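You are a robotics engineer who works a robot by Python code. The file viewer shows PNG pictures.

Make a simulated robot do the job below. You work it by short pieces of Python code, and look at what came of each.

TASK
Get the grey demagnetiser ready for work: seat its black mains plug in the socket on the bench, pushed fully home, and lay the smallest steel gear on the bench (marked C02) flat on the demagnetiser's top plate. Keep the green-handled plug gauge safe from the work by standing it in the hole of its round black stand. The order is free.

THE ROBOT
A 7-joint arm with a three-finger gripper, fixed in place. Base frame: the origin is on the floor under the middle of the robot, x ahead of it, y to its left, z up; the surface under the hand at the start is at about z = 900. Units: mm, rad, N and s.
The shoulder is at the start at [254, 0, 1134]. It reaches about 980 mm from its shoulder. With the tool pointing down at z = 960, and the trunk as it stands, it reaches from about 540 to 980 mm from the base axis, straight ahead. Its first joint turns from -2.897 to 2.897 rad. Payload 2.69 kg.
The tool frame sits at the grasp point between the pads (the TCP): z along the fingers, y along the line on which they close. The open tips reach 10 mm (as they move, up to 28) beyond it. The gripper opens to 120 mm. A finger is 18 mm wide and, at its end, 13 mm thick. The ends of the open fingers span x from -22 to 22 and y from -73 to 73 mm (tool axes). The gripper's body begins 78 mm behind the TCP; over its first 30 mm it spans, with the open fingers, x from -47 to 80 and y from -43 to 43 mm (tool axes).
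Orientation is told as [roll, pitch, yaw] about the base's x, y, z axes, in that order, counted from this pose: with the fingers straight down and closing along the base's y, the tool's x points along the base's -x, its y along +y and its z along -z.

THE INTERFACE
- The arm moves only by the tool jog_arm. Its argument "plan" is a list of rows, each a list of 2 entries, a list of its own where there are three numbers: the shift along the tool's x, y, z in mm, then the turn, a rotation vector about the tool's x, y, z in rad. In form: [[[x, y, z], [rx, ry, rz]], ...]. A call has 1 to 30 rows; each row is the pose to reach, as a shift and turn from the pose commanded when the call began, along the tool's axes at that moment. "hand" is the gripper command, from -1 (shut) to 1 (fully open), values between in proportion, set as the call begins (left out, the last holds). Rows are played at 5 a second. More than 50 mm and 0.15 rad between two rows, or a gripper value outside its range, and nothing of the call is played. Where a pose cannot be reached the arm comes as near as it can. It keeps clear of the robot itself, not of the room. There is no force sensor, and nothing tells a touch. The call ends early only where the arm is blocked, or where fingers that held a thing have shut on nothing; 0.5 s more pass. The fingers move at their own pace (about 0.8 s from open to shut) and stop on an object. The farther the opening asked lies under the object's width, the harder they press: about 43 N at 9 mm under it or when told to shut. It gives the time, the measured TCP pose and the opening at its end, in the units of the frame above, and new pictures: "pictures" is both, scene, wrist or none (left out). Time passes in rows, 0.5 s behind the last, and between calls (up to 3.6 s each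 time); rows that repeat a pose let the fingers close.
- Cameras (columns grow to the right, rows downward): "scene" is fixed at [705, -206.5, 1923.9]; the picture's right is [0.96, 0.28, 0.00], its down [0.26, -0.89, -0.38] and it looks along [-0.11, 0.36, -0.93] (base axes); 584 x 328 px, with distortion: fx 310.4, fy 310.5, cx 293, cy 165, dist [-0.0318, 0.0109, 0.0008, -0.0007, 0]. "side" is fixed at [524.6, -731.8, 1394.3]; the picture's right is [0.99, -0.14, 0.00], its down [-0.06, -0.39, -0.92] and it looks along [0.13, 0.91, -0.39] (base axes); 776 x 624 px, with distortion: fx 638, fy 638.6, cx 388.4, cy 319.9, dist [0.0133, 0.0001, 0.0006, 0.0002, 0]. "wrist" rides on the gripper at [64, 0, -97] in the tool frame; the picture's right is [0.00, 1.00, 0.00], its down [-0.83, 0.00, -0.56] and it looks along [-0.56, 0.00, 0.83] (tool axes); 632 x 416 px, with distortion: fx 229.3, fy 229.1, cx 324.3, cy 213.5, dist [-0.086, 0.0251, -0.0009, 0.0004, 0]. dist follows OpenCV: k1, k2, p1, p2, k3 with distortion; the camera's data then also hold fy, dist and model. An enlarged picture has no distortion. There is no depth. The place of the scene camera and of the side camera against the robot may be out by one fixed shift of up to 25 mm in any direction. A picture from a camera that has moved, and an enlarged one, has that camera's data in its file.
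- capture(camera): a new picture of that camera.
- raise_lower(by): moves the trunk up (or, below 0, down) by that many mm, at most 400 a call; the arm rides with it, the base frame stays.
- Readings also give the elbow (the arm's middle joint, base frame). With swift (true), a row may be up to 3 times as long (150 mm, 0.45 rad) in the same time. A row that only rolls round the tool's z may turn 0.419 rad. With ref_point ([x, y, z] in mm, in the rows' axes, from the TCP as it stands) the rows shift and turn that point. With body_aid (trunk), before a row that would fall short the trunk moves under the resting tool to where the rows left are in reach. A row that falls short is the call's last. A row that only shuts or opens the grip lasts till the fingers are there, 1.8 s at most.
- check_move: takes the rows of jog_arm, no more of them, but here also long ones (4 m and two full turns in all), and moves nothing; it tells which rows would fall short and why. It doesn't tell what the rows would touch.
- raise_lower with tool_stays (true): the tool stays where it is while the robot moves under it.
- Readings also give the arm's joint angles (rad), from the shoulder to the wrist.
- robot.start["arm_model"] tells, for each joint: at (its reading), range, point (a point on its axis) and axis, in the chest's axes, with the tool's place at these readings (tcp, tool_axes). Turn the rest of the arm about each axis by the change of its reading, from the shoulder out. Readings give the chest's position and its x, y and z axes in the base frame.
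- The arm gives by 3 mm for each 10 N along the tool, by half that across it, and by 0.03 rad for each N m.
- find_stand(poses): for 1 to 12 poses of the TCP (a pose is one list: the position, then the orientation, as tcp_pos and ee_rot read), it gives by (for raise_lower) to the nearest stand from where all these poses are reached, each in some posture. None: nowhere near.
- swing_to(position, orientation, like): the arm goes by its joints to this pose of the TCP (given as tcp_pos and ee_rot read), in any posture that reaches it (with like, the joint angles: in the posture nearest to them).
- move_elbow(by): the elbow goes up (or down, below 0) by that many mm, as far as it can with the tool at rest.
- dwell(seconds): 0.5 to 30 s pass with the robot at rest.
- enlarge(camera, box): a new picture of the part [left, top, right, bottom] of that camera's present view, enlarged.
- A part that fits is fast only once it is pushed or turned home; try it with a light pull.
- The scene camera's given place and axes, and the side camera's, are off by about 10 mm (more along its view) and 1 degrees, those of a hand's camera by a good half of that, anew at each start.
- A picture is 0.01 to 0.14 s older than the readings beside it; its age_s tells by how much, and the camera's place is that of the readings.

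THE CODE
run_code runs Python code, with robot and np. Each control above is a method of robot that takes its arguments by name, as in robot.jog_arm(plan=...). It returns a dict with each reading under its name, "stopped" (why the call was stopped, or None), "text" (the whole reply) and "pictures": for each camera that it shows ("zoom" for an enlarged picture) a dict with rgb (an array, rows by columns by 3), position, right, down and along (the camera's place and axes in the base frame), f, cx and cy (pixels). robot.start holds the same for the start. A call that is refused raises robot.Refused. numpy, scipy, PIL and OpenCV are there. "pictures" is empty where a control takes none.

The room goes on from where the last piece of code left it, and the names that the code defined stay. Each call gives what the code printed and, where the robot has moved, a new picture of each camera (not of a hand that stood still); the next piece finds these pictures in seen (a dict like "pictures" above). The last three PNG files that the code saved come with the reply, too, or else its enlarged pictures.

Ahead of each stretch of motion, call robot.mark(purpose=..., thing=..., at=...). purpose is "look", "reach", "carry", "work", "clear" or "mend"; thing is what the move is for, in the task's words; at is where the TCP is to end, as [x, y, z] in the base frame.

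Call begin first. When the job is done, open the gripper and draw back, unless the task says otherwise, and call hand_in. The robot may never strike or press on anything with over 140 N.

Request:
begin()

```text
The code runs in /workdir/runs/start0.
time_s: 0.0
tcp_pos: [507.0, -41.5, 1278.3]
ee_rot: [-0.002, 0.0, 0.0]
opening: 120.0
joint angles: [0.347, -0.344, 0.127, 2.028, 0.044, 1.454, -0.232]
elbow: [163.2, 37.6, 1518.1]
trunk travel left (down, up): [-431.0, 155.0]
chest position: [255.6, 0.5, 1132.7]
chest axes: [[1.0, 0.0, -0.0005], [0.0, 1.0, -0.0002], [0.0005, 0.0002, 1.0]]
at 0 s; pictures: scene, wrist, side
```

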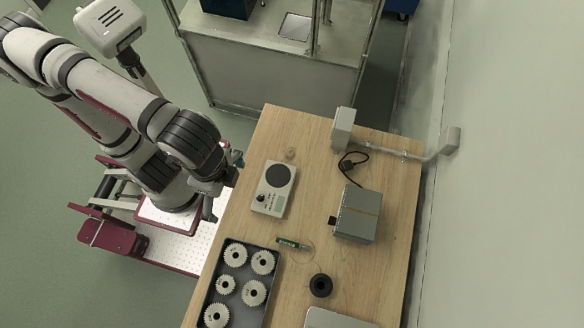

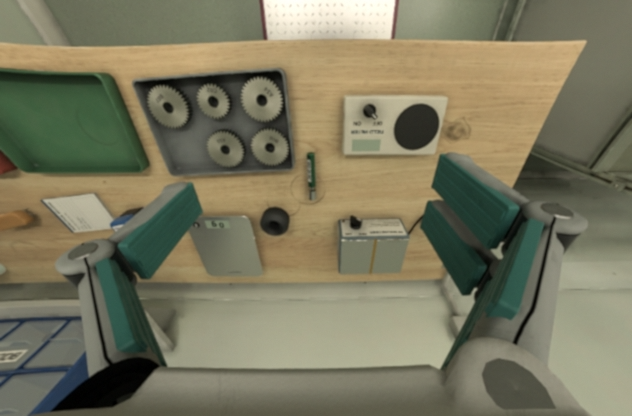

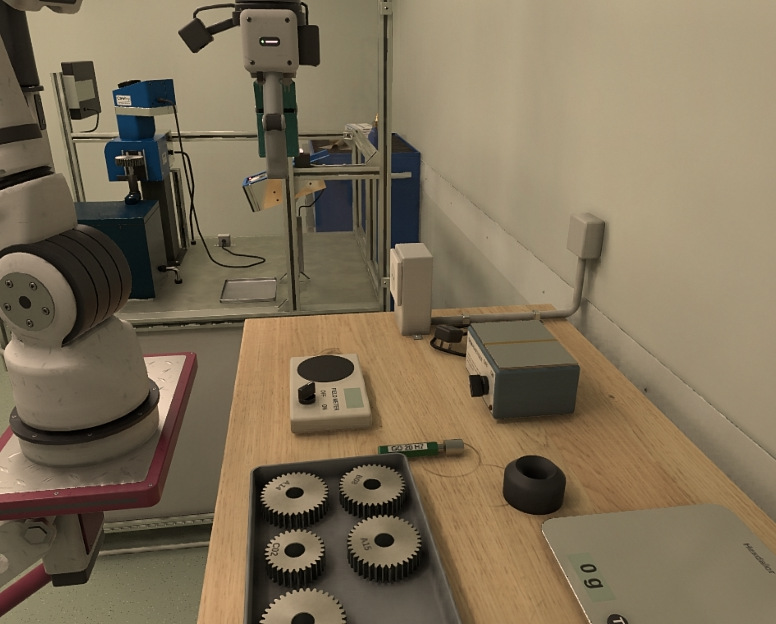

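```python
import cv2, json
from PIL import Image
print(robot.start.keys())
for k,v in robot.start.items():
    if k not in('pictures',): print(k, v)
for c,p in robot.start['pictures'].items():
    print(c,{k:v for k,v in p.items() if k!='rgb'})
def save(p,name):
    Image.fromarray(np.asarray(p['rgb']).astype(np.uint8)).save(name)
Z={}
def zoom(cam,box,name=None):
    r=robot.enlarge(camera=cam,box=box)
    p=r['pictures']['zoom']
    if name:
        Z[name]=p; save(p,name+'.png')
    return p
p=zoom('scene',[310,95,410,195],'sc_plug'); print({k:v for k,v in p.items() if k!='rgb'},p['rgb'].shape)
p=zoom('side',[380,230,510,370],'si_plug')
p=zoom('side',[360,410,580,530],'si_gauge')
```

```text
dict_keys(['stopped', 'text', 'time_s', 'tcp_pos', 'ee_rot', 'opening', 'joint angles', 'elbow', 'trunk travel left (down, up)', 'chest position', 'chest axes', 'pictures', 'arm_model'])
stopped None
text time_s: 0.0
tcp_pos: [507.0, -41.5, 1278.3]
ee_rot: [-0.002, 0.0, 0.0]
opening: 120.0
joint angles: [0.347, -0.344, 0.127, 2.028, 0.044, 1.454, -0.232]
elbow: [163.2, 37.6, 1518.1]
trunk travel left (down, up): [-431.0, 155.0]
chest position: [255.6, 0.5, 1132.7]
chest axes: [[1.0, 0.0, -0.0005], [0.0, 1.0, -0.0002], [0.0005, 0.0002, 1.0]]
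time_s 0.0
tcp_pos [507.0, -41.5, 1278.3]
ee_rot [-0.002, 0.0, 0.0]
opening 120.0
joint angles [0.347, -0.344, 0.127, 2.028, 0.044, 1.454, -0.232]
elbow [163.2, 37.6, 1518.1]
trunk travel left (down, up) [-431.0, 155.0]
chest position [255.6, 0.5, 1132.7]
chest axes [[1.0, 0.0, -0.0005], [0.0, 1.0, -0.0002], [0.0005, 0.0002, 1.0]]
arm_model {'at': [0.3475, -0.34313, 0.12776, 2.02842, 0.04346, 1.45403, -0.23213], 'range': [[-2.86234, 2.86234], [-1.46608, 2.05949], [-2.56563, 2.56563], [0.03491, 2.56563], [-2.86234, 2.86234], [-2.00713, 2.00713], [-3.00197, 3.00197]], 'point': [[-0.5, -0.2, -156.4], [-0.6, -0.2, 1.4], [-37.9, 13.2, 112.2], [-89.4, 37.0, 383.5], [22.9, 12.2, 408.8], [251.5, -41.8, 381.4], [251.6, -41.8, 311.4]], 'axis': [[0.0005, 0.0002, -1.0], [0.3405, 0.9403, 0.0004], [-0.3169, 0.1144, 0.9415], [0.2248, 0.9735, -0.0426], [0.9666, -0.2283, -0.1161], [0.23, 0.9732, 0.0006], [0.0005, 0.0005, -1.0]], 'slides': [False, False, False, False, False, False, False], 'tcp': [251.7, -41.7, 146.0], 'tool_axes': [[-1.0, -0.0001, -0.0005], [-0.0001, 1.0, 0.0005], [0.0005, 0.0005, -1.0]]}
scene {'position': array([ 705. , -206.5, 1923.9]), 'right': array([0.9596, 0.2815, 0.    ]), 'down': array([ 0.2606, -0.8882, -0.3784]), 'along': array([-0.1065,  0.3631, -0.9257]), 'f': 310.4, 'cx': 293.0, 'cy': 165.0, 'fy': 310.5, 'dist': array([-0.0318,  0.0109,  0.0008, -0.0007,  0.    ]), 'model': 'radial', 'age_s': 0.044}
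wrist {'position': array([ 443.7,  -42.8, 1373.2]), 'right': array([-0.0054,  1.    , -0.0011]), 'down': array([0.8322, 0.0051, 0.5545]), 'along': array([ 0.5545,  0.0021, -0.8322]), 'f': 229.3, 'cx': 324.3, 'cy': 213.5, 'fy': 229.1, 'dist': array([-0.086 ,  0.0251, -0.0009,  0.0004,  0.    ]), 'model': 'radial', 'age_s': 0.034}
side {'position': array([ 524.6, -731.8, 1394.3]), 'right': array([ 0.9898, -0.1426,  0.    ]), 'down': array([-0.0559, -0.3882, -0.9199]), 'along': array([ 0.1312,  0.9105, -0.3922]), 'f': 638.0, 'cx': 388.4, 'cy': 319.9, 'fy': 638.6, 'dist': array([0.0133, 0.0001, 0.0006, 0.0002, 0.    ]), 'model': 'radial', 'age_s': 0.051}
{'position': array([ 705. , -206.5, 1923.9]), 'right': array([0.9596, 0.2815, 0.    ]), 'down': array([ 0.2606, -0.8882, -0.3784]), 'along': array([-0.1065,  0.3631, -0.9257]), 'f': 1010.2, 'cx': 72.5, 'cy': 229.2, 'age_s': 0.044} (327, 584, 3)
at 0 s; pictures: sc_plug.png, si_plug.png, si_gauge.png
```

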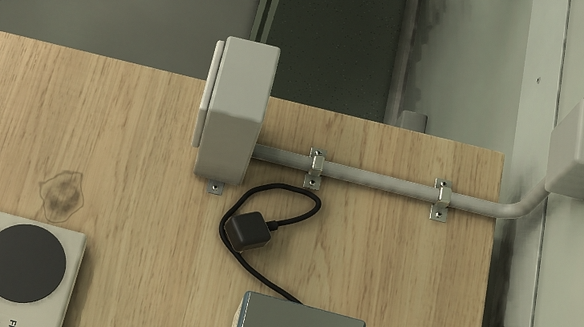

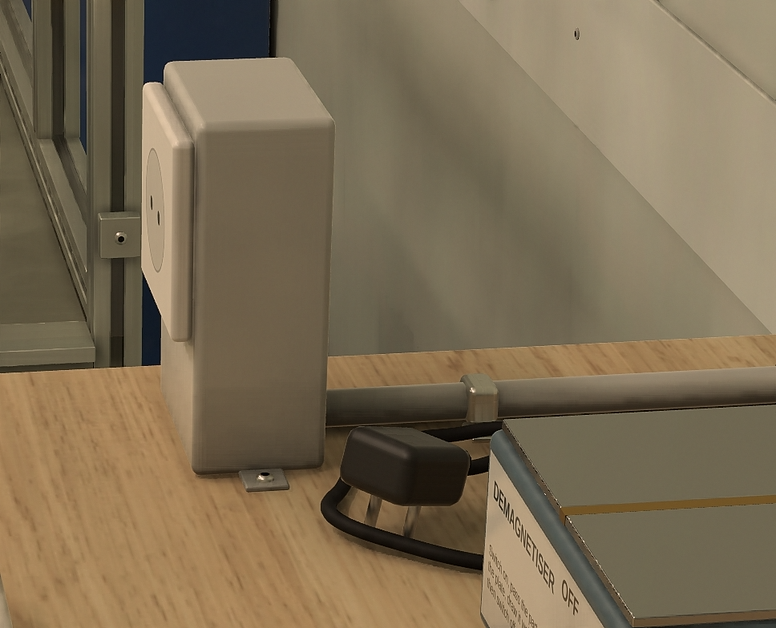

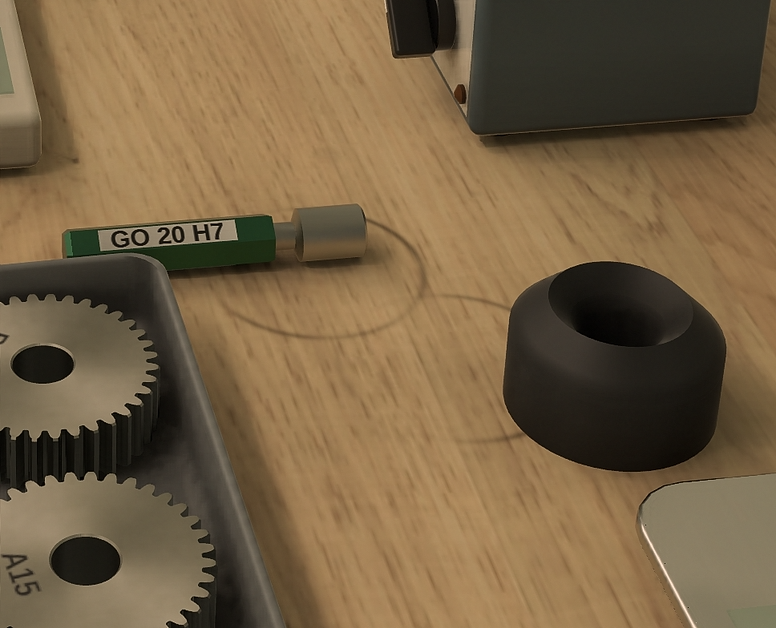

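```python
p=zoom('side',[420,312,480,362],'si_plug2')
p=zoom('scene',[330,148,375,185],'sc_plug2')
p=zoom('side',[375,235,445,345],'si_sock')
```

```text
at 0 s; pictures: si_plug2.png, sc_plug2.png, si_sock.png
```

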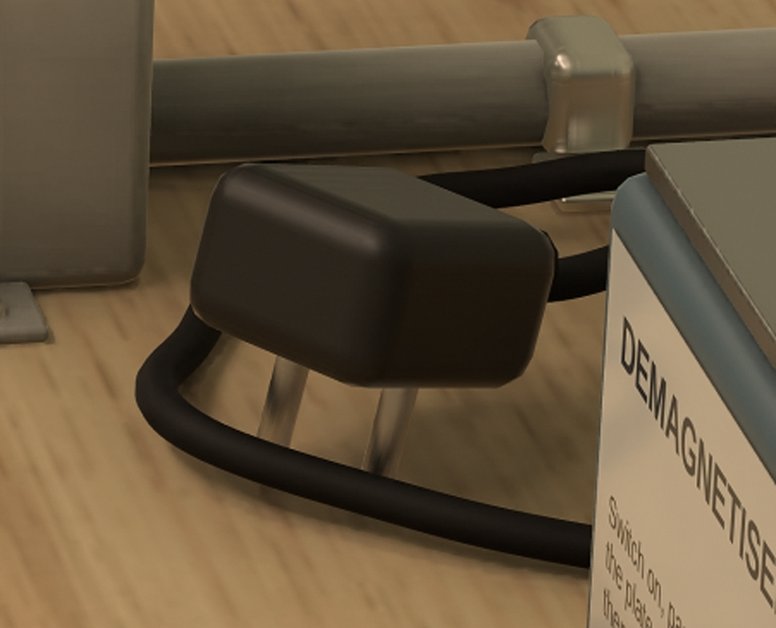

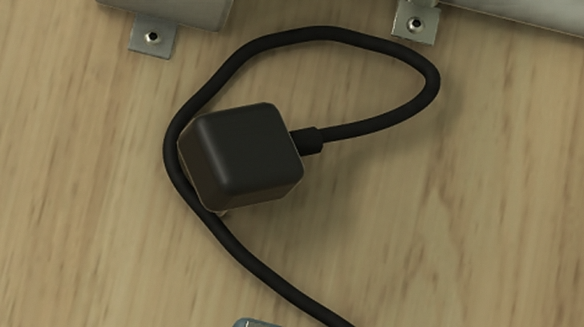

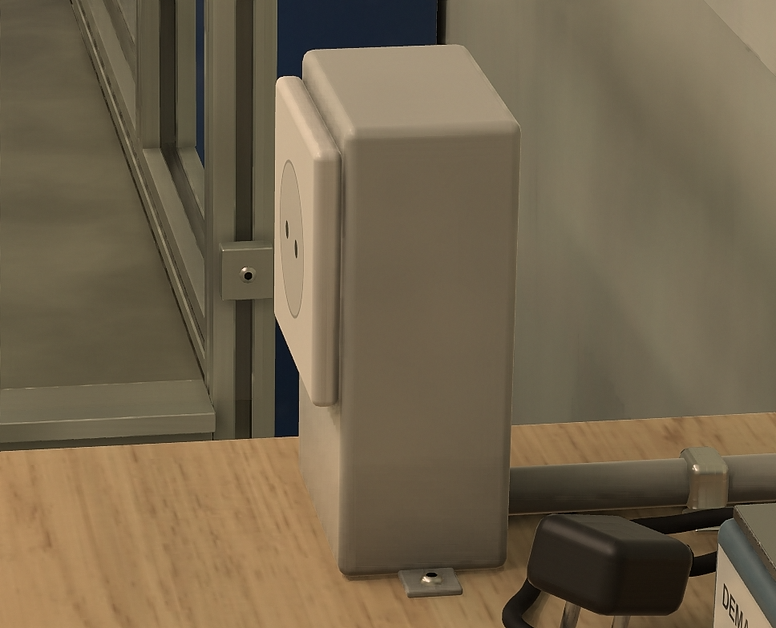

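```python
p=zoom('wrist',[130,55,310,185],'wr_gears')
p=zoom('wrist',[245,140,375,245],'wr_gauge')
p=zoom('wrist',[325,195,485,305],'wr_demag')
```

```text
at 0 s; pictures: wr_gears.png, wr_gauge.png, wr_demag.png
```

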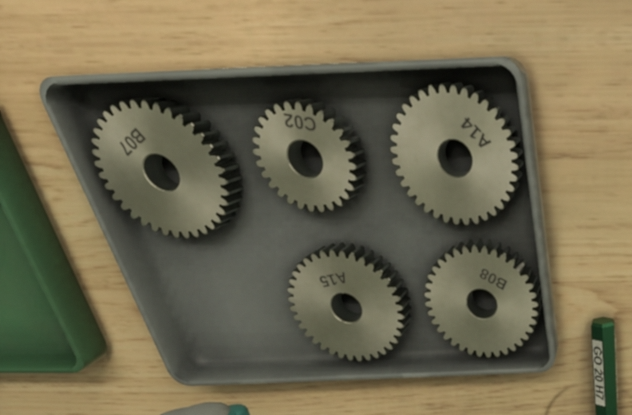

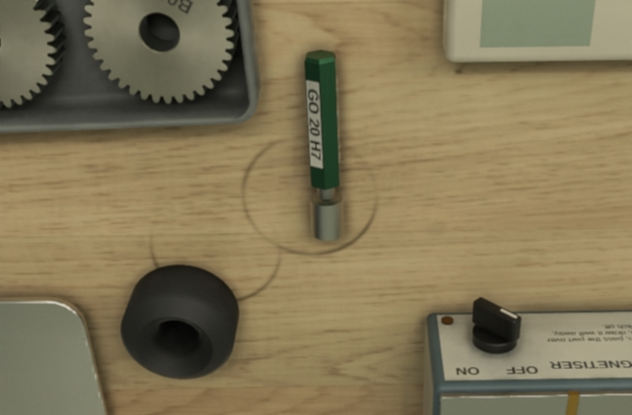

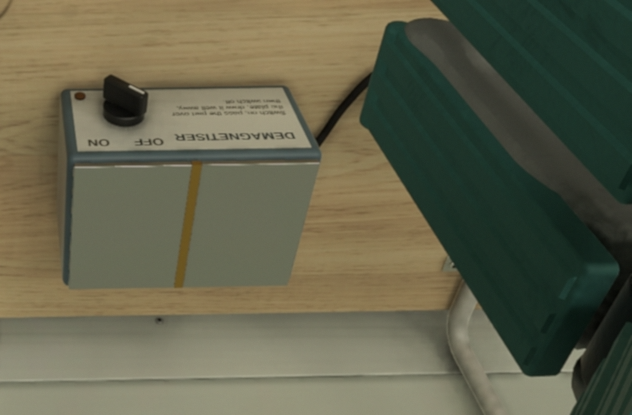

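```python
import time
from scipy.spatial.transform import Rotation as Rot
from scipy.optimize import least_squares
np.set_printoptions(precision=3,suppress=True,linewidth=160)
SIZE={'scene':(584,328),'side':(776,624),'wrist':(632,416)}
R0=np.diag([-1.,1,-1])
def Rtool(rpy): return Rot.from_euler('xyz',rpy).as_matrix()@R0
def rpy_of(R): return Rot.from_matrix(R@R0.T).as_euler('xyz')
state={'r':robot.start}
M={}
def mosaic(cam,name,n=4,region=None):
    W,H=SIZE[cam]
    tiles=[]
    x0,y0,x1,y1=region or (0,0,W,H)
    tw,th=W/n,H/n
    nx=max(1,int(np.ceil((x1-x0-tw)/(tw*0.9)))+1); ny=max(1,int(np.ceil((y1-y0-th)/(th*0.9)))+1)
    for yy in np.linspace(y0,y1-th,ny):
        for xx in np.linspace(x0,x1-tw,nx):
            r=robot.enlarge(camera=cam,box=[int(round(xx)),int(round(yy)),int(round(xx+tw)),int(round(yy+th))])
            tiles.append(r['pictures']['zoom'])
    F=robot.start['pictures'][cam]['f']*n
    ex=np.array([[(0-t['cx'])/t['f'],(0-t['cy'])/t['f'],(t['rgb'].shape[1]-t['cx'])/t['f'],(t['rgb'].shape[0]-t['cy'])/t['f']] for t in tiles])
    cx=-np.floor(ex[:,0].min()*F); cy=-np.floor(ex[:,1].min()*F)
    w=int(ex[:,2].max()*F+cx); h=int(ex[:,3].max()*F+cy)
    acc=np.zeros((h,w,3),np.float32); wt=np.zeros((h,w),np.float32)
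    for t in tiles:
        s=F/t['f']; A=np.array([[s,0,cx-s*t['cx']],[0,s,cy-s*t['cy']]])
        im=np.asarray(t['rgb']).astype(np.float32); hh,ww=im.shape[:2]
        m=np.minimum.outer(np.minimum(np.arange(hh),np.arange(hh)[::-1]),np.minimum(np.arange(ww),np.arange(ww)[::-1])).astype(np.float32)
        m=np.clip(m-1,0,20)
        mw=cv2.warpAffine(m,A,(w,h)); acc+=cv2.warpAffine(im,A,(w,h))*mw[...,None]; wt+=mw
    rgb=(acc/np.maximum(wt,1e-6)[...,None]).astype(np.uint8)
    t=tiles[0]
    M[name]=dict(cam=cam,rgb=rgb,f=F,cx=cx,cy=cy,position=np.array(t['position']),right=np.array(t['right']),down=np.array(t['down']),along=np.array(t['along']),tcp=np.array(state['r']['tcp_pos']),rot=np.array(state['r']['ee_rot']))
    print(name,rgb.shape,len(tiles),'tiles; cx,cy',cx,cy,[k for k in r.keys()])
    return M[name]
t0=time.time()
mosaic('scene','sc0',6,(170,80,470,328))
mosaic('side','si0',4,(150,0,776,624))
mosaic('wrist','w0',4)
print(time.time()-t0)
for n in ['sc0','si0','w0']:
    im=M[n]['rgb']; s=1400/max(im.shape[:2]); Image.fromarray(cv2.resize(im,None,fx=s,fy=s,interpolation=cv2.INTER_AREA)).save(n+'.png'); print(n,s)
```

```text
sc0 (1510, 1838, 3) 20 tiles; cx,cy 753.0 518.0 ['stopped', 'text', '5.76 times; it has an f, cx and cy of its own', 'pictures']
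si0 (2493, 2494, 3) 20 tiles; cx,cy 952.0 1279.0 ['stopped', 'text', '4.03 times; it has an f, cx and cy of its own', 'pictures']
w0 (1798, 2717, 3) 25 tiles; cx,cy 1394.0 920.0 ['stopped', 'text', '3.60 times; it has an f, cx and cy of its own', 'pictures']
40.386046171188354
sc0 0.7616974972796517
si0 0.5613472333600642
w0 0.5152741994847257
at 0 s; pictures: sc0.png, si0.png, w0.png
```

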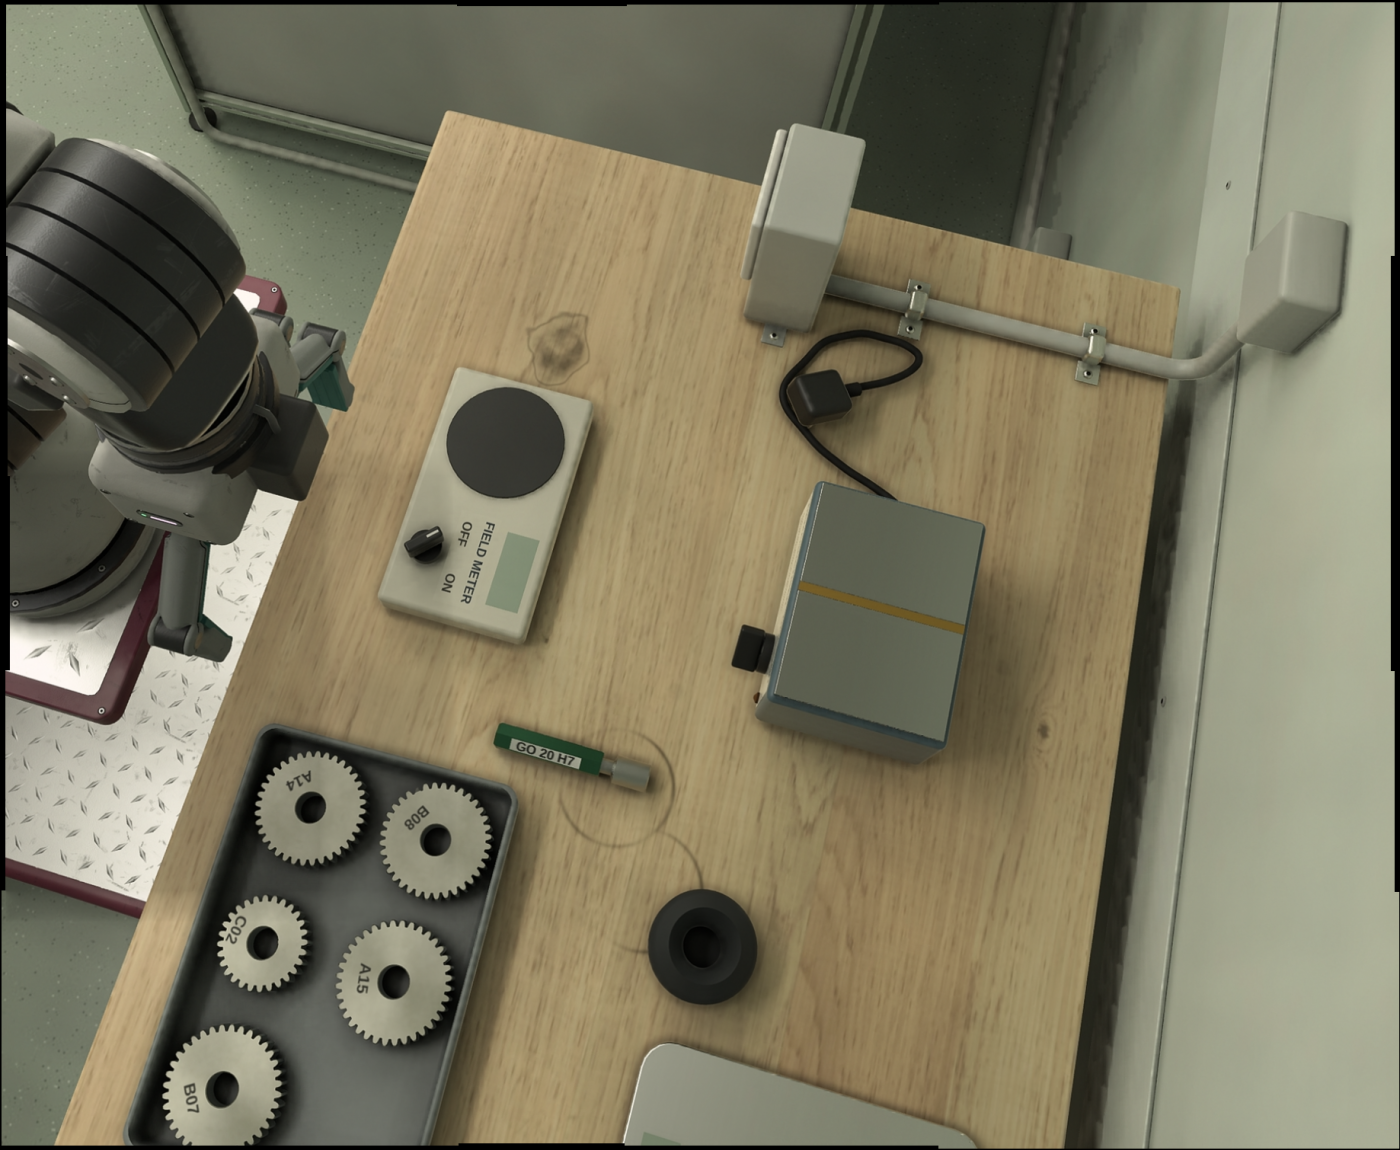

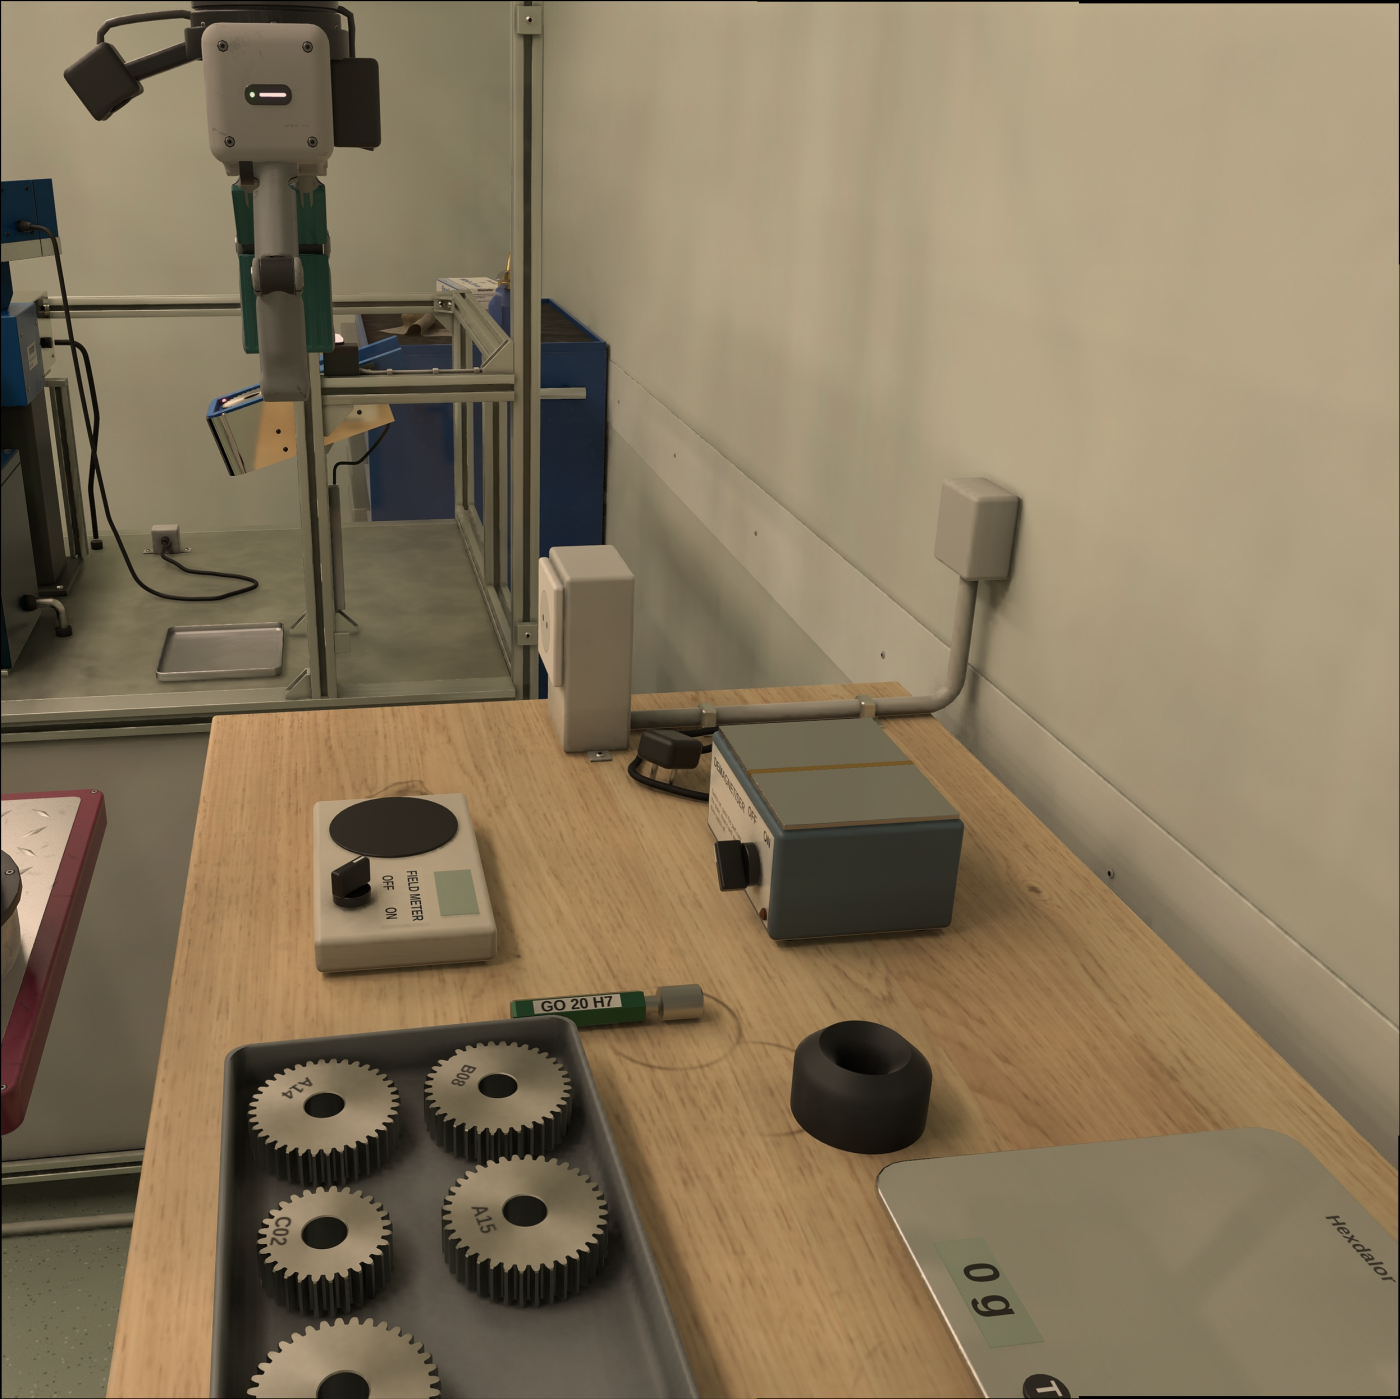

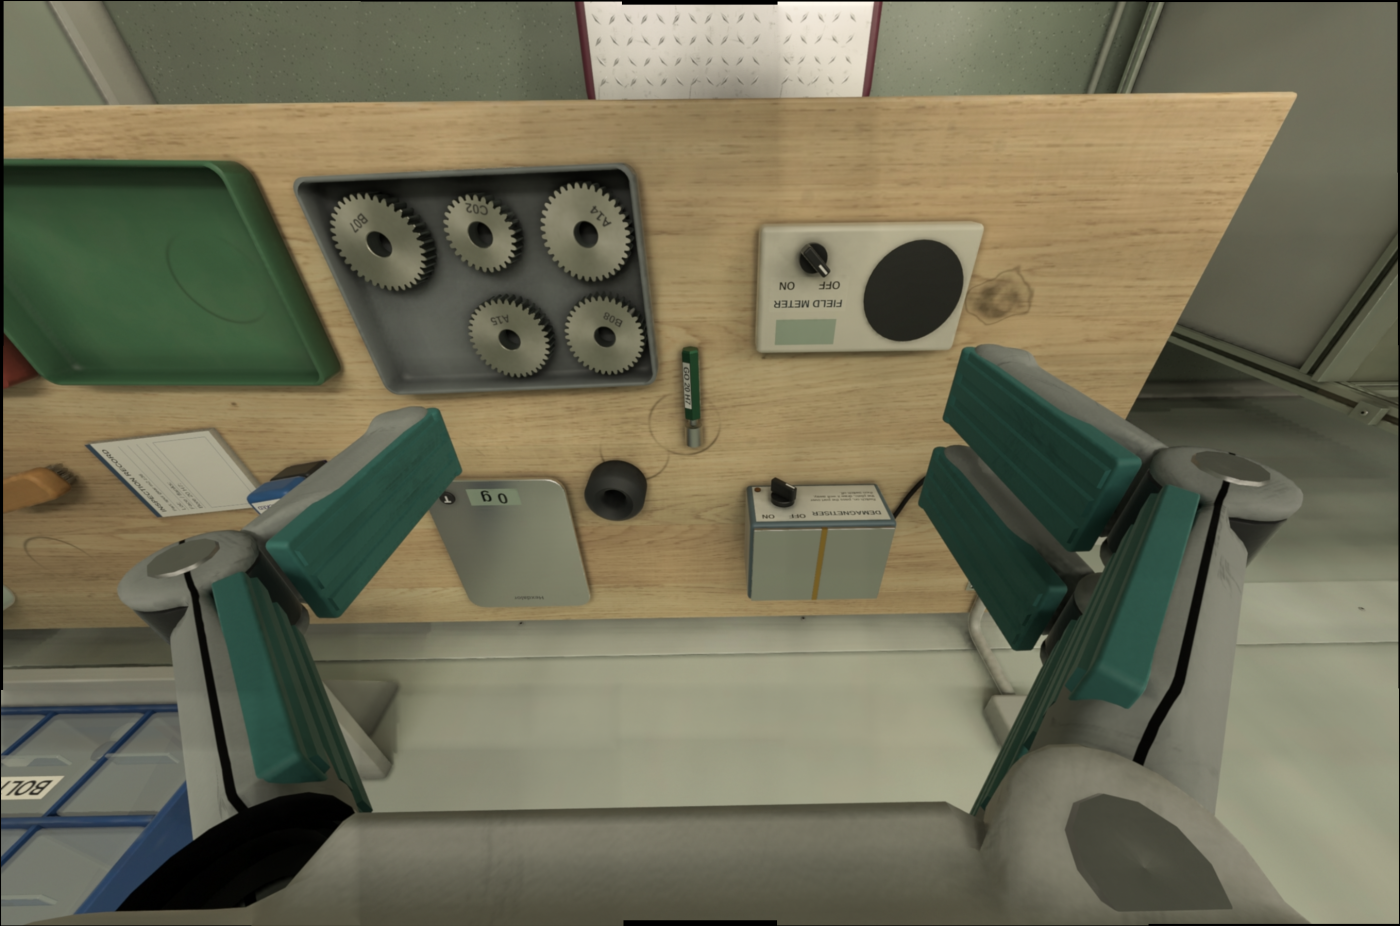

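```python
OBS={} # point -> {view:(u,v)} in mosaic px
def add(view,s,d,off=(0,0)):
    for k,(u,v) in d.items(): OBS.setdefault(k,{})[view]=np.array([(u+.5)/s-.5+off[0],(v+.5)/s-.5+off[1]])
add('sc0',0.7616975,dict(A14=(310.5,807),B08=(435.5,840),C02=(262.5,943),A15=(394,982),B07=(222,1089),d1=(508,532),d2=(539,540),d3=(517.5,613.5),d4=(485,605),y1=(799,586),y2=(964,629.5),bc1=(447,110.5),bc2=(1179,287),foot=(774,335),knot=(1043,730),ws1=(1163,702),ws2=(1228,185),led=(145,515)))
add('si0',0.5613472,dict(A14=(323.5,1105),B08=(497.5,1085.5),C02=(324.5,1232.5),A15=(524.5,1210.5),d1=(434,871.5),d2=(470,869.5),d3=(479,913.5),d4=(441,916),y1=(751,771.5),y2=(912,763),bc1=(212,716),bc2=(898,681.5),foot=(599.5,754),knot=(1034,889),ws1=(1110,874),ws2=(883,655),led=(252,95)))
add('w0',0.5152742,dict(A14=(586,234),B08=(605,336),C02=(480.5,235),A15=(509.5,339),B07=(379,244),d1=(836,318.5),d2=(832.5,344),d3=(775,344.5),d4=(776.5,319),y1=(824.5,528),y2=(815,599),bc1=(1297,92.5),ws1=(803,618)))
CAL={'scene':np.zeros(6),'side':np.zeros(6),'wrist':np.zeros(6)}
VC={} # small per-view corrections of wrist views
def campose(view,cal=None,vc=None):
    m=M[view] if isinstance(view,str) else view
    cal=cal or CAL; vc=VC if vc is None else vc; c=cal[m['cam']]
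    Rc=np.stack([m['right'],m['down'],m['along']],1); U,_,Vt=np.linalg.svd(Rc); Rc=U@Vt
    if m['cam']=='wrist':
        if isinstance(view,str) and view in vc: c=c+vc[view]
        return m['position']+Rc@c[:3], Rc@Rot.from_rotvec(c[3:]).as_matrix()
    return m['position']+c[:3], Rc@Rot.from_rotvec(c[3:]).as_matrix()
def proj(view,P,pose=None):
    m=M[view] if isinstance(view,str) else view
    o,Rc=pose or campose(view); q=(np.asarray(P,float)-o)@Rc
    return np.stack([m['cx']+m['f']*q[...,0]/q[...,2],m['cy']+m['f']*q[...,1]/q[...,2]],-1)
def ray(view,uv):
    m=M[view] if isinstance(view,str) else view
    o,Rc=campose(view); d=Rc@np.array([(uv[0]-m['cx'])/m['f'],(uv[1]-m['cy'])/m['f'],1]); return o,d/np.linalg.norm(d)
def tri(obs):
    A=np.zeros((3,3));b=np.zeros(3);rs=[ray(v,uv) for v,uv in obs.items()]
    for o,d in rs: Q=np.eye(3)-np.outer(d,d);A+=Q;b+=Q@o
    P=np.linalg.solve(A,b); return P,np.array([np.linalg.norm(np.cross(P-o,d)) for o,d in rs])
def onz(view,uv,z):
    o,d=ray(view,uv); return o+d*(z-o[2])/d[2]
for k,o in OBS.items(): print(k,*tri(o))
PTS={}
def BA(planes=(),extra=None,verbose=True):
    from scipy.sparse import lil_matrix
    keys=[k for k in OBS if len(OBS[k])>1]; ki={k:i for i,k in enumerate(keys)}
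    views=sorted({v for k in keys for v in OBS[k]}); wv=[v for v in views if M[v]['cam']=='wrist']
    P0=np.array([tri(OBS[k])[0] for k in keys])
    idx={v:[ki[k] for k in keys if v in OBS[k]] for v in views}; uv={v:np.array([OBS[keys[i]][v] for i in idx[v]]) for v in views}
    nc=21+6*len(wv)
    x0=np.r_[CAL['scene'],CAL['side'],CAL['wrist'],np.zeros(3),np.zeros(6*len(wv)),P0.ravel()]
    def un(x): return dict(scene=x[:6],side=x[6:12],wrist=x[12:18]),x[18:21],{v:x[21+6*i:27+6*i] for i,v in enumerate(wv)},x[nc:].reshape(-1,3)
    def res(x):
        cal,sh,vc,P=un(x); r=[]
        for v in views:
            e=(proj(v,P[idx[v]],campose(v,cal,vc))-uv[v]).ravel()/1.0
            r.append(np.sign(e)*np.sqrt(2*4*(np.sqrt(1+e*e/4)-1)+1e-18))
        for c in('scene','side'): r+=[(cal[c][:3]-sh)/8,cal[c][3:]/0.012]
        r+=[cal['wrist'][:3]/4,cal['wrist'][3:]/0.007,sh/12]
        for v in wv: r+=[vc[v][:3]/0.4,vc[v][3:]/0.0015]
        for pl in planes:
            z=P[[ki[k] for k in pl if k in ki],2]; r.append((z-z.mean())/0.4)
        if extra: r.append(extra({k:P[ki[k]] for k in keys},cal,vc))
        return np.concatenate(r)
    sc=np.r_[np.tile([1,1,1,.001,.001,.001],3),1,1,1,np.tile([1,1,1,.001,.001,.001],len(wv)),np.ones(P0.size)]
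    s=least_squares(res,x0,x_scale=sc,max_nfev=25)
    cal,sh,vc,P=un(s.x); CAL.update(cal); VC.clear(); VC.update(vc)
    cov=np.linalg.inv(s.jac.T@s.jac); sd=np.sqrt(np.diag(cov))
    for k in keys: PTS[k]=P[ki[k]]
    print('cost',s.cost,'n',len(s.fun))
    for i,c in enumerate(cal): print(c,cal[c][:3],cal[c][3:]*1000,'sd',sd[6*i:6*i+3],sd[6*i+3:6*i+6]*1000)
    for v in views: print(v,len(idx[v]),'rms',np.sqrt(np.mean((proj(v,P[idx[v]])-uv[v])**2)).round(2), vc[v]*[1,1,1,1e3,1e3,1e3] if v in vc else '')
    if verbose:
        for k in keys:
            if not k.startswith('_'): print(k,P[ki[k]].round(1),sd[nc+3*ki[k]:nc+3*ki[k]+3].round(1),{v:np.linalg.norm(proj(v,P[ki[k]])-OBS[k][v]).round(1).item() for v in OBS[k]})
PL=[['bc1','bc2','knot'],['d1','d2','d3','d4'],['y1','y2'],['A14','B08','A15','B07']]
BA(PL)
```

```text
A14 [ 502.179 -153.129  941.843] [6.025 3.431 6.808]
B08 [ 588.425 -149.066  939.429] [6.634 4.621 7.805]
C02 [ 502.47  -240.812  941.831] [6.201 3.391 6.127]
A15 [ 590.701 -238.786  939.556] [6.845 4.298 6.954]
B07 [ 508.104 -335.107  922.824] [1.935 1.935]
d1 [571.673  63.754 945.061] [5.823 5.609 9.62 ]
d2 [594.893  64.365 944.137] [5.544 5.58  9.289]
d3 [595.455  10.095 943.876] [6.333 5.241 8.987]
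d4 [571.998   9.377 944.866] [6.218 5.291 9.167]
y1 [777.737  70.906 994.   ] [ 5.653  8.581 10.806]
y2 [889.826  74.469 990.977] [6.223 8.035 9.812]
bc1 [410.448 398.787 920.63 ] [ 7.233  6.288 12.822]
bc2 [1022.248  411.789  917.011] [0.897 0.897]
foot [723.513 277.039 925.223] [1.561 1.561]
knot [972.286  38.349 918.999] [2.925 2.925]
ws1 [1059.321   94.984  881.928] [ 7.535  8.764 11.141]
ws2 [1055.765  531.172  896.373] [1.082 1.082]
led [ 501.012  -95.531 1399.06 ] [0.968 0.968]
cost 17.794554910046244 n 136
scene [ -0.535   5.373 -10.704] [ 6.388 -6.655 -1.905] sd [5.262 5.799 7.696] [4.677 3.34  4.931]
side [ -0.812  -0.332 -10.285] [ 1.178 -7.15  -8.024] sd [5.263 9.33  4.292] [2.501 4.876 2.561]
wrist [-0.231  0.58  -0.761] [-6.974  8.792 12.047] sd [3.864 3.847 3.835] [2.827 4.297 4.689]
sc0 18 rms 0.55 
si0 17 rms 0.55 
w0 13 rms 0.53 [-0.002  0.006 -0.008 -0.32   0.404  0.553]
A14 [ 499.4 -147.8  931.2] [4.1 4.3 7.3] {'sc0': 0.6, 'si0': 0.3, 'w0': 0.3}
B08 [ 586.2 -143.6  931.2] [4.3 4.3 7.3] {'sc0': 0.3, 'si0': 0.2, 'w0': 0.7}
C02 [ 499.9 -236.1  931.4] [4.1 4.6 7.3] {'sc0': 0.6, 'si0': 0.1, 'w0': 0.3}
A15 [ 588.5 -233.7  931.3] [4.4 4.6 7.3] {'sc0': 0.8, 'si0': 0.2, 'w0': 0.4}
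B07 [ 506.6 -322.8  931.4] [4.2 5.2 7.3] {'sc0': 0.5, 'w0': 0.6}
d1 [569.   71.4 936.1] [4.3 4.8 7.2] {'sc0': 0.6, 'si0': 0.5, 'w0': 0.2}
d2 [592.3  71.5 936.1] [4.4 4.8 7.2] {'sc0': 1.3, 'si0': 0.4, 'w0': 1.2}
d3 [592.9  16.7 936. ] [4.4 4.5 7.2] {'sc0': 0.5, 'si0': 0.7, 'w0': 0.5}
d4 [569.5  16.3 936. ] [4.3 4.5 7.2] {'sc0': 0.8, 'si0': 0.5, 'w0': 0.8}
y1 [774.   75.3 992.3] [5.8 5.  6.6] {'sc0': 1.0, 'si0': 2.1, 'w0': 1.7}
y2 [883.7  77.6 991.9] [6.9 5.2 6.6] {'sc0': 0.8, 'si0': 1.1, 'w0': 0.8}
bc1 [404.  415.4 907.8] [4.9 8.6 7.7] {'sc0': 0.8, 'si0': 0.7, 'w0': 0.1}
bc2 [1013.2  421.9  907.7] [8.9 9.1 7.7] {'sc0': 1.3, 'si0': 1.2}
foot [715.4 288.9 912. ] [5.6 7.1 7.6] {'sc0': 0.1, 'si0': 0.1}
knot [966.2  48.4 907.9] [7.8 5.4 7.6] {'sc0': 0.3, 'si0': 0.3}
ws1 [1050.5   98.   885.9] [8.9 6.  7.9] {'sc0': 1.4, 'si0': 1.1, 'w0': 0.4}
ws2 [1046.   542.   887.1] [ 9.5 11.   8.3] {'sc0': 0.4, 'si0': 0.4}
led [ 494.6  -88.2 1388.7] [4.  4.1 3.9] {'sc0': 0.2, 'si0': 0.1}
at 0 s; pictures: none, as the robot has not moved
```

```python
CR={}
def crop(view,box,name,size=1100,gamma=1.0,pts=None,lines=None):
    x0,y0,x1,y1=[int(b) for b in box]; m=M[view] if isinstance(view,str) else view
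    s=size/max(x1-x0,y1-y0)
    A=np.array([[s,0,(0.5-x0)*s-.5],[0,s,(0.5-y0)*s-.5]])
    im=cv2.warpAffine(np.asarray(m['rgb']).astype(np.uint8),A,(int((x1-x0)*s),int((y1-y0)*s)),flags=cv2.INTER_CUBIC)
    if gamma!=1: im=(255*(im/255.)**gamma).astype(np.uint8)
    T=lambda P:(proj(view,P)@A[:,:2].T+A[:,2])
    for i,L in enumerate(lines or []):
        col=(255,0,0)
        if isinstance(L,tuple): L,col=L
        cv2.polylines(im,[np.round(T(np.array(L))*16).astype(np.int32)],False,col,1,cv2.LINE_AA,4)
    for P in (pts if pts is not None else []):
        u=T(P); cv2.drawMarker(im,(int(round(u[0])),int(round(u[1]))),(0,255,255),cv2.MARKER_CROSS,9,1)
    Image.fromarray(im).save(name+'.png'); CR[name]=(view,s,(x0,y0)); return im
def around(view,P,mm,name,**k):
    m=M[view] if isinstance(view,str) else view
    u=proj(view,P); o,Rc=campose(view); h=mm*m['f']/((np.array(P)-o)@Rc[:,2])
    return crop(view,(u[0]-h,u[1]-h*.8,u[0]+h,u[1]+h*.8),name,**k)
def cuv(name,u,v):
    view,s,off=CR[name]; return np.array([(u+.5)/s-.5+off[0],(v+.5)/s-.5+off[1]])
def addc(name,d):
    view,s,off=CR[name]; add(view,s,d,off)
crop('si0',(80,0,760,760),'a',gamma=.7)
crop('w0',(1700,620,2400,1320),'b',gamma=.7)
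crop('w0',(380,720,980,1320),'c',gamma=.7)
```

```text
at 0 s; pictures: a.png, b.png, c.png
```

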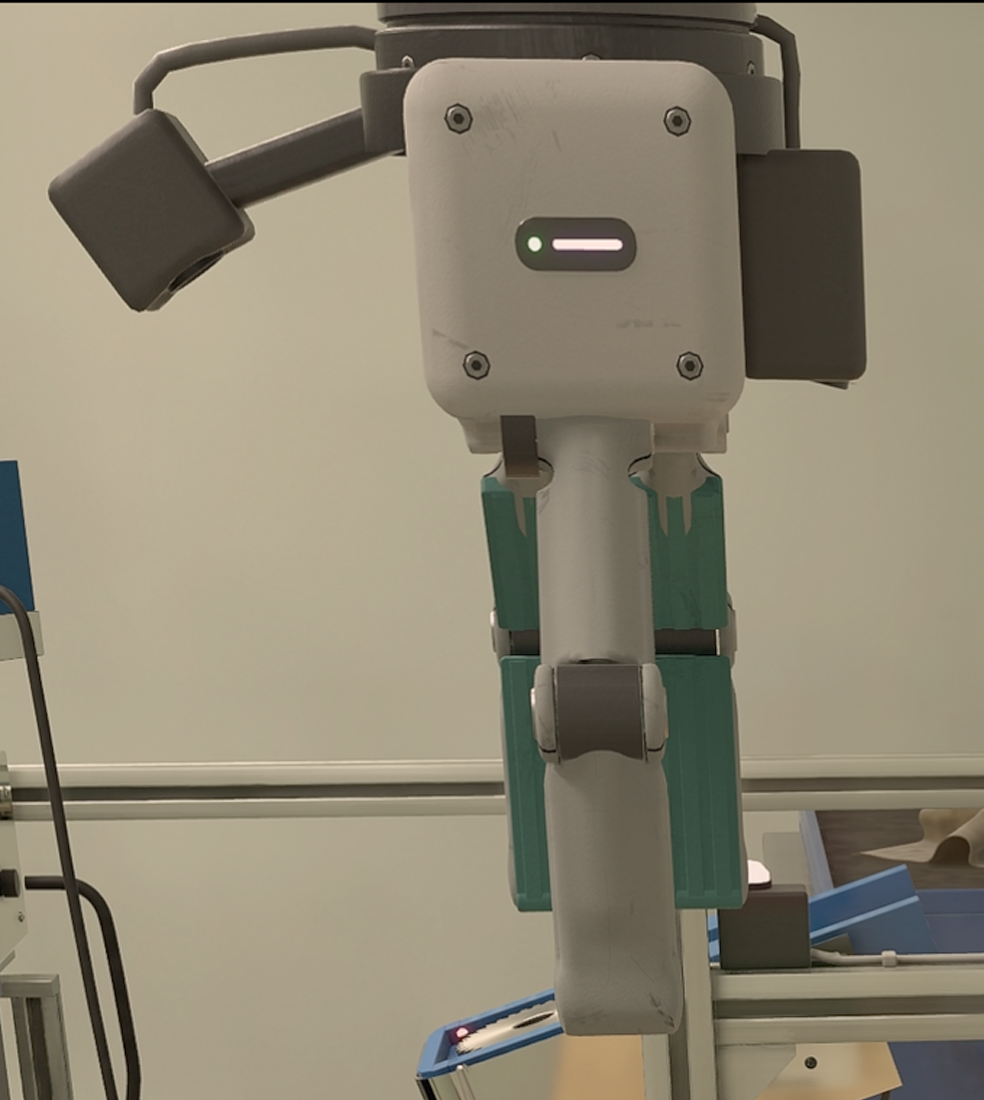

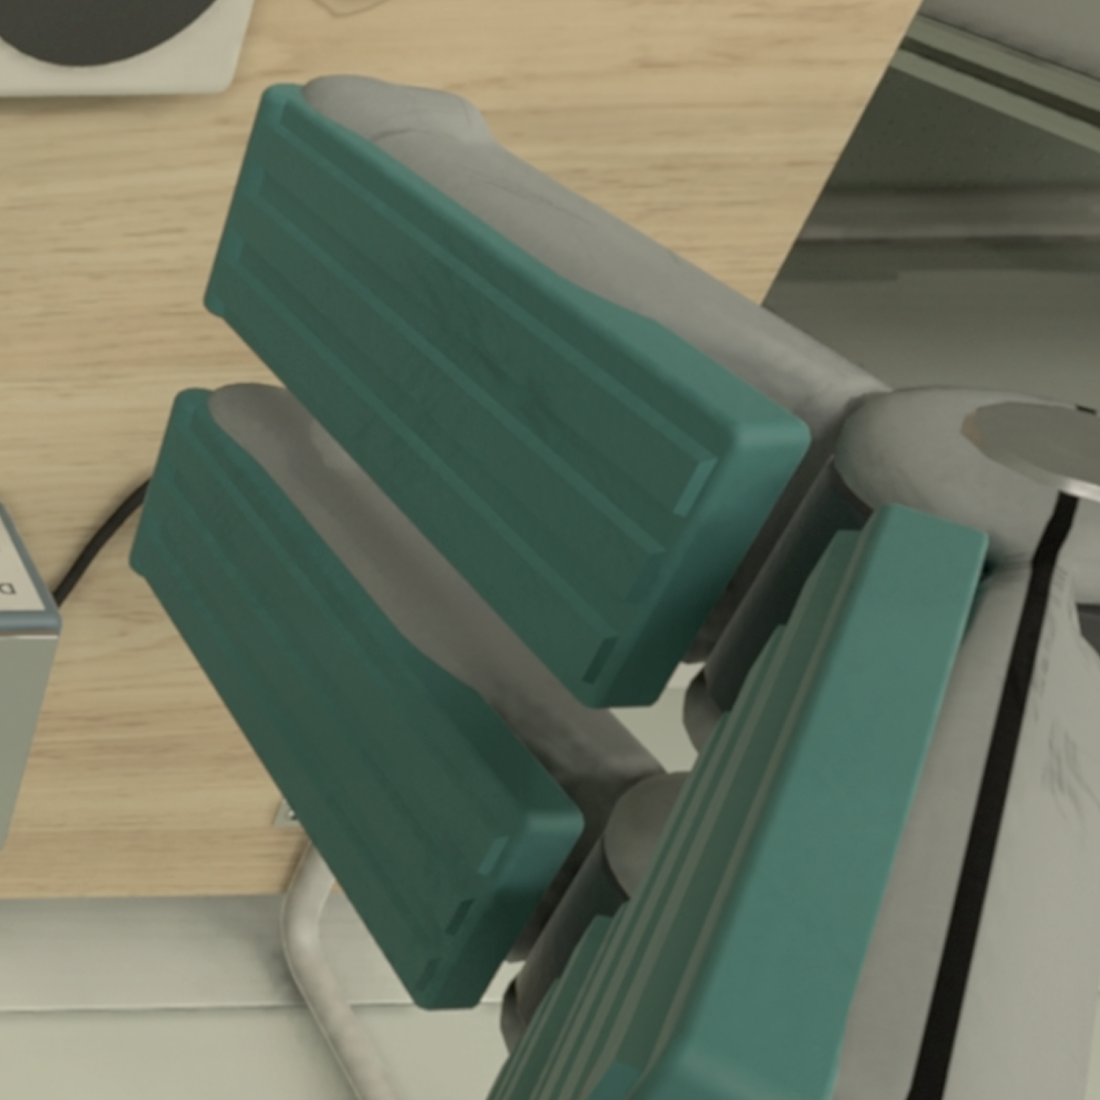

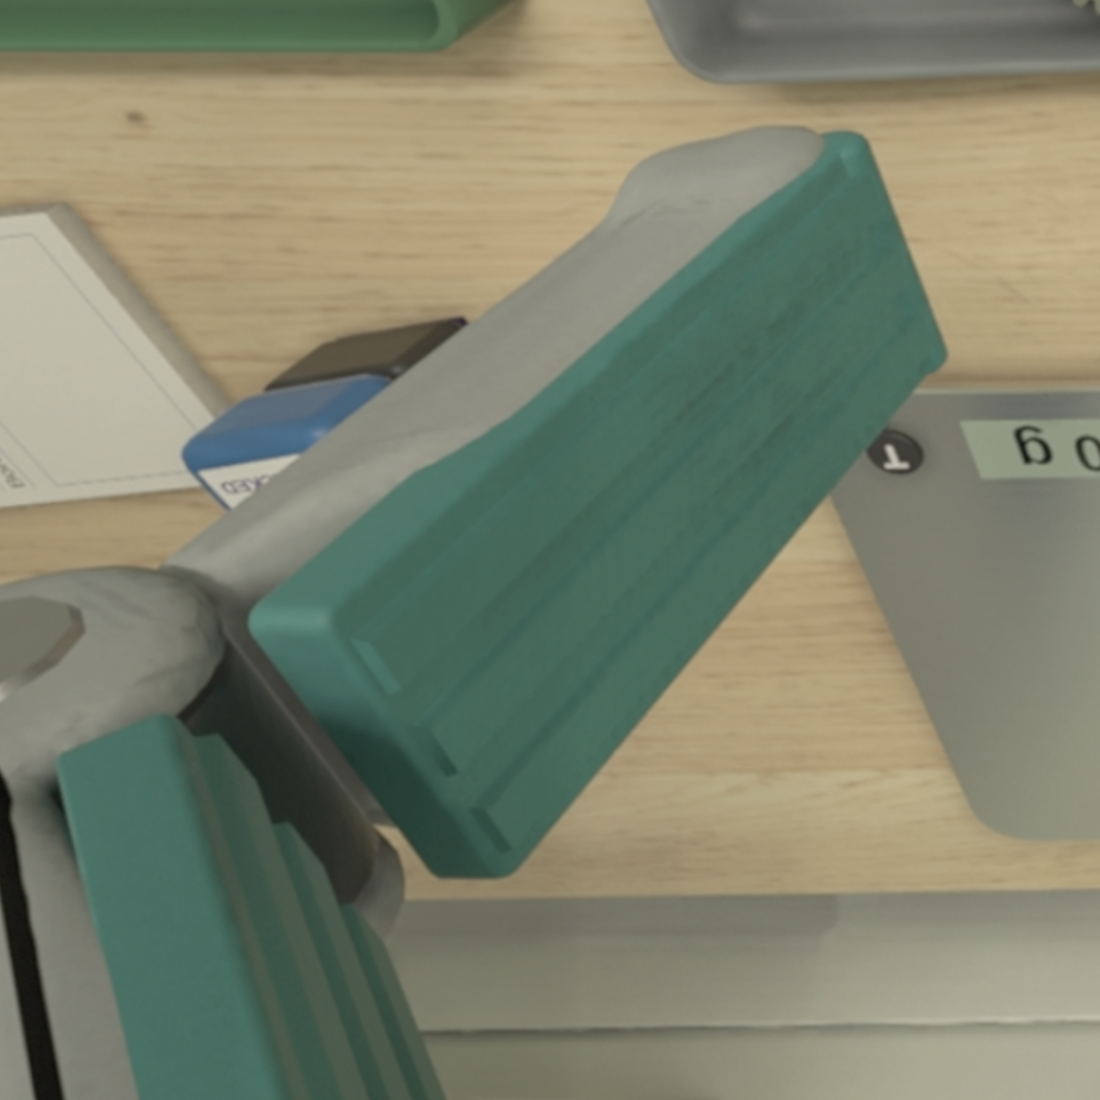

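```python
def totool(view,P): m=M[view]; return (np.asarray(P)-m['tcp'])@Rtool(m['rot'])
def fromtool(view,p): m=M[view]; return m['tcp']+np.asarray(p,float)@Rtool(m['rot']).T
def ontool(name,u,v,ax,val):
    view=CR[name][0]; o,d=ray(view,cuv(name,u,v)); o=totool(view,o); d=d@Rtool(M[view]['rot']); return o+d*(val-o[ax])/d[ax]
print('side')
for n,u,v,y in [('tipR+',516,911,60),('tipR-',744,908,60),('baseR+',501,657,60),('baseR-',731,655,60),('tipL+',563,1036,-71),('tipL-',678,1034,-71),('s1',458,119,-45),('s2',677.5,121,-45),('s3',476.5,365,-45),('s4',690,366,-45),('led',534.5,244,-45),('cam1',140,311,-15),('cam2',48,190,-15),('cam3',150,109,-15),('box1',866,378,-25),('box2',860,152,-25),('flangeL',378,10,0),('flangeR',757,10,0)]:
    print(n,ontool('a',u,v,1,y))
print('wrist')
for u,v in [(266,86),(202,308),(178,391),(128,568),(738,432),(586,708),(529,819),(420,1010)]: print(ontool('b',u,v,1,60))
for u,v in [(862,133),(949,360),(328,614),(512,879)]: print(ontool('c',u,v,1,-60))
TOBS={}
def addt(name,d):
    for k,(u,v) in d.items(): TOBS.setdefault(k,{})[CR[name][0]]=cuv(name,u,v)
addt('a',dict(s1=(458,119),s2=(677.5,121),s3=(476.5,365),s4=(690,366),led=(534.5,244),tRp=(516,911),tRm=(744,908),bRp=(501,657),bRm=(731,655)))
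addt('b',dict(tRp=(266,86),tRm=(128,568),bRp=(738,432),bRm=(420,1010),tRp2=(202,308),tRm2=(178,391),bRp2=(586,708),bRm2=(529,819)))
addt('c',dict(tLp=(862,133),tLm=(949,360),bLp=(328,614),bLm=(512,879)))
TOBS['led']['sc0']=OBS['led']['sc0']; del OBS['led']
print(totool('w0',campose('w0')[0]))
```

```text
side
tipR+ [29.452 60.     8.275]
tipR- [-14.817  60.      8.398]
baseR+ [ 28.795  60.    -39.233]
baseR- [-14.715  60.    -39.282]
tipL+ [ 15.276 -71.      8.82 ]
tipL- [ -3.382 -71.      8.871]
s1 [  23.032  -45.    -128.357]
s2 [ -10.786  -45.    -128.392]
s3 [ 22.942 -45.    -92.814]
s4 [-10.75  -45.    -92.733]
led [  12.57   -45.    -110.567]
cam1 [  78.467  -15.    -100.4  ]
cam2 [  90.946  -15.    -118.434]
cam3 [  73.569  -15.    -130.473]
box1 [-39.509 -25.    -90.574]
box2 [ -39.812  -25.    -124.828]
flangeL [  37.455    0.    -146.164]
flangeR [ -24.418    0.    -146.945]
wrist
[24.008 60.    16.43 ]
[ 4.175 60.    16.122]
[-4.238 60.    16.003]
[-24.236  60.     15.507]
[ 24.584  60.    -36.165]
[  6.047  60.    -36.337]
[ -2.721  60.    -36.664]
[-21.379  60.    -36.612]
[ 18.417 -60.     -3.729]
[  1.798 -60.     -3.346]
[ 19.014 -60.    -46.598]
[  3.357 -60.    -46.502]
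[ 63.238  -1.724 -95.861]
at 0 s; pictures: none, as the robot has not moved
```

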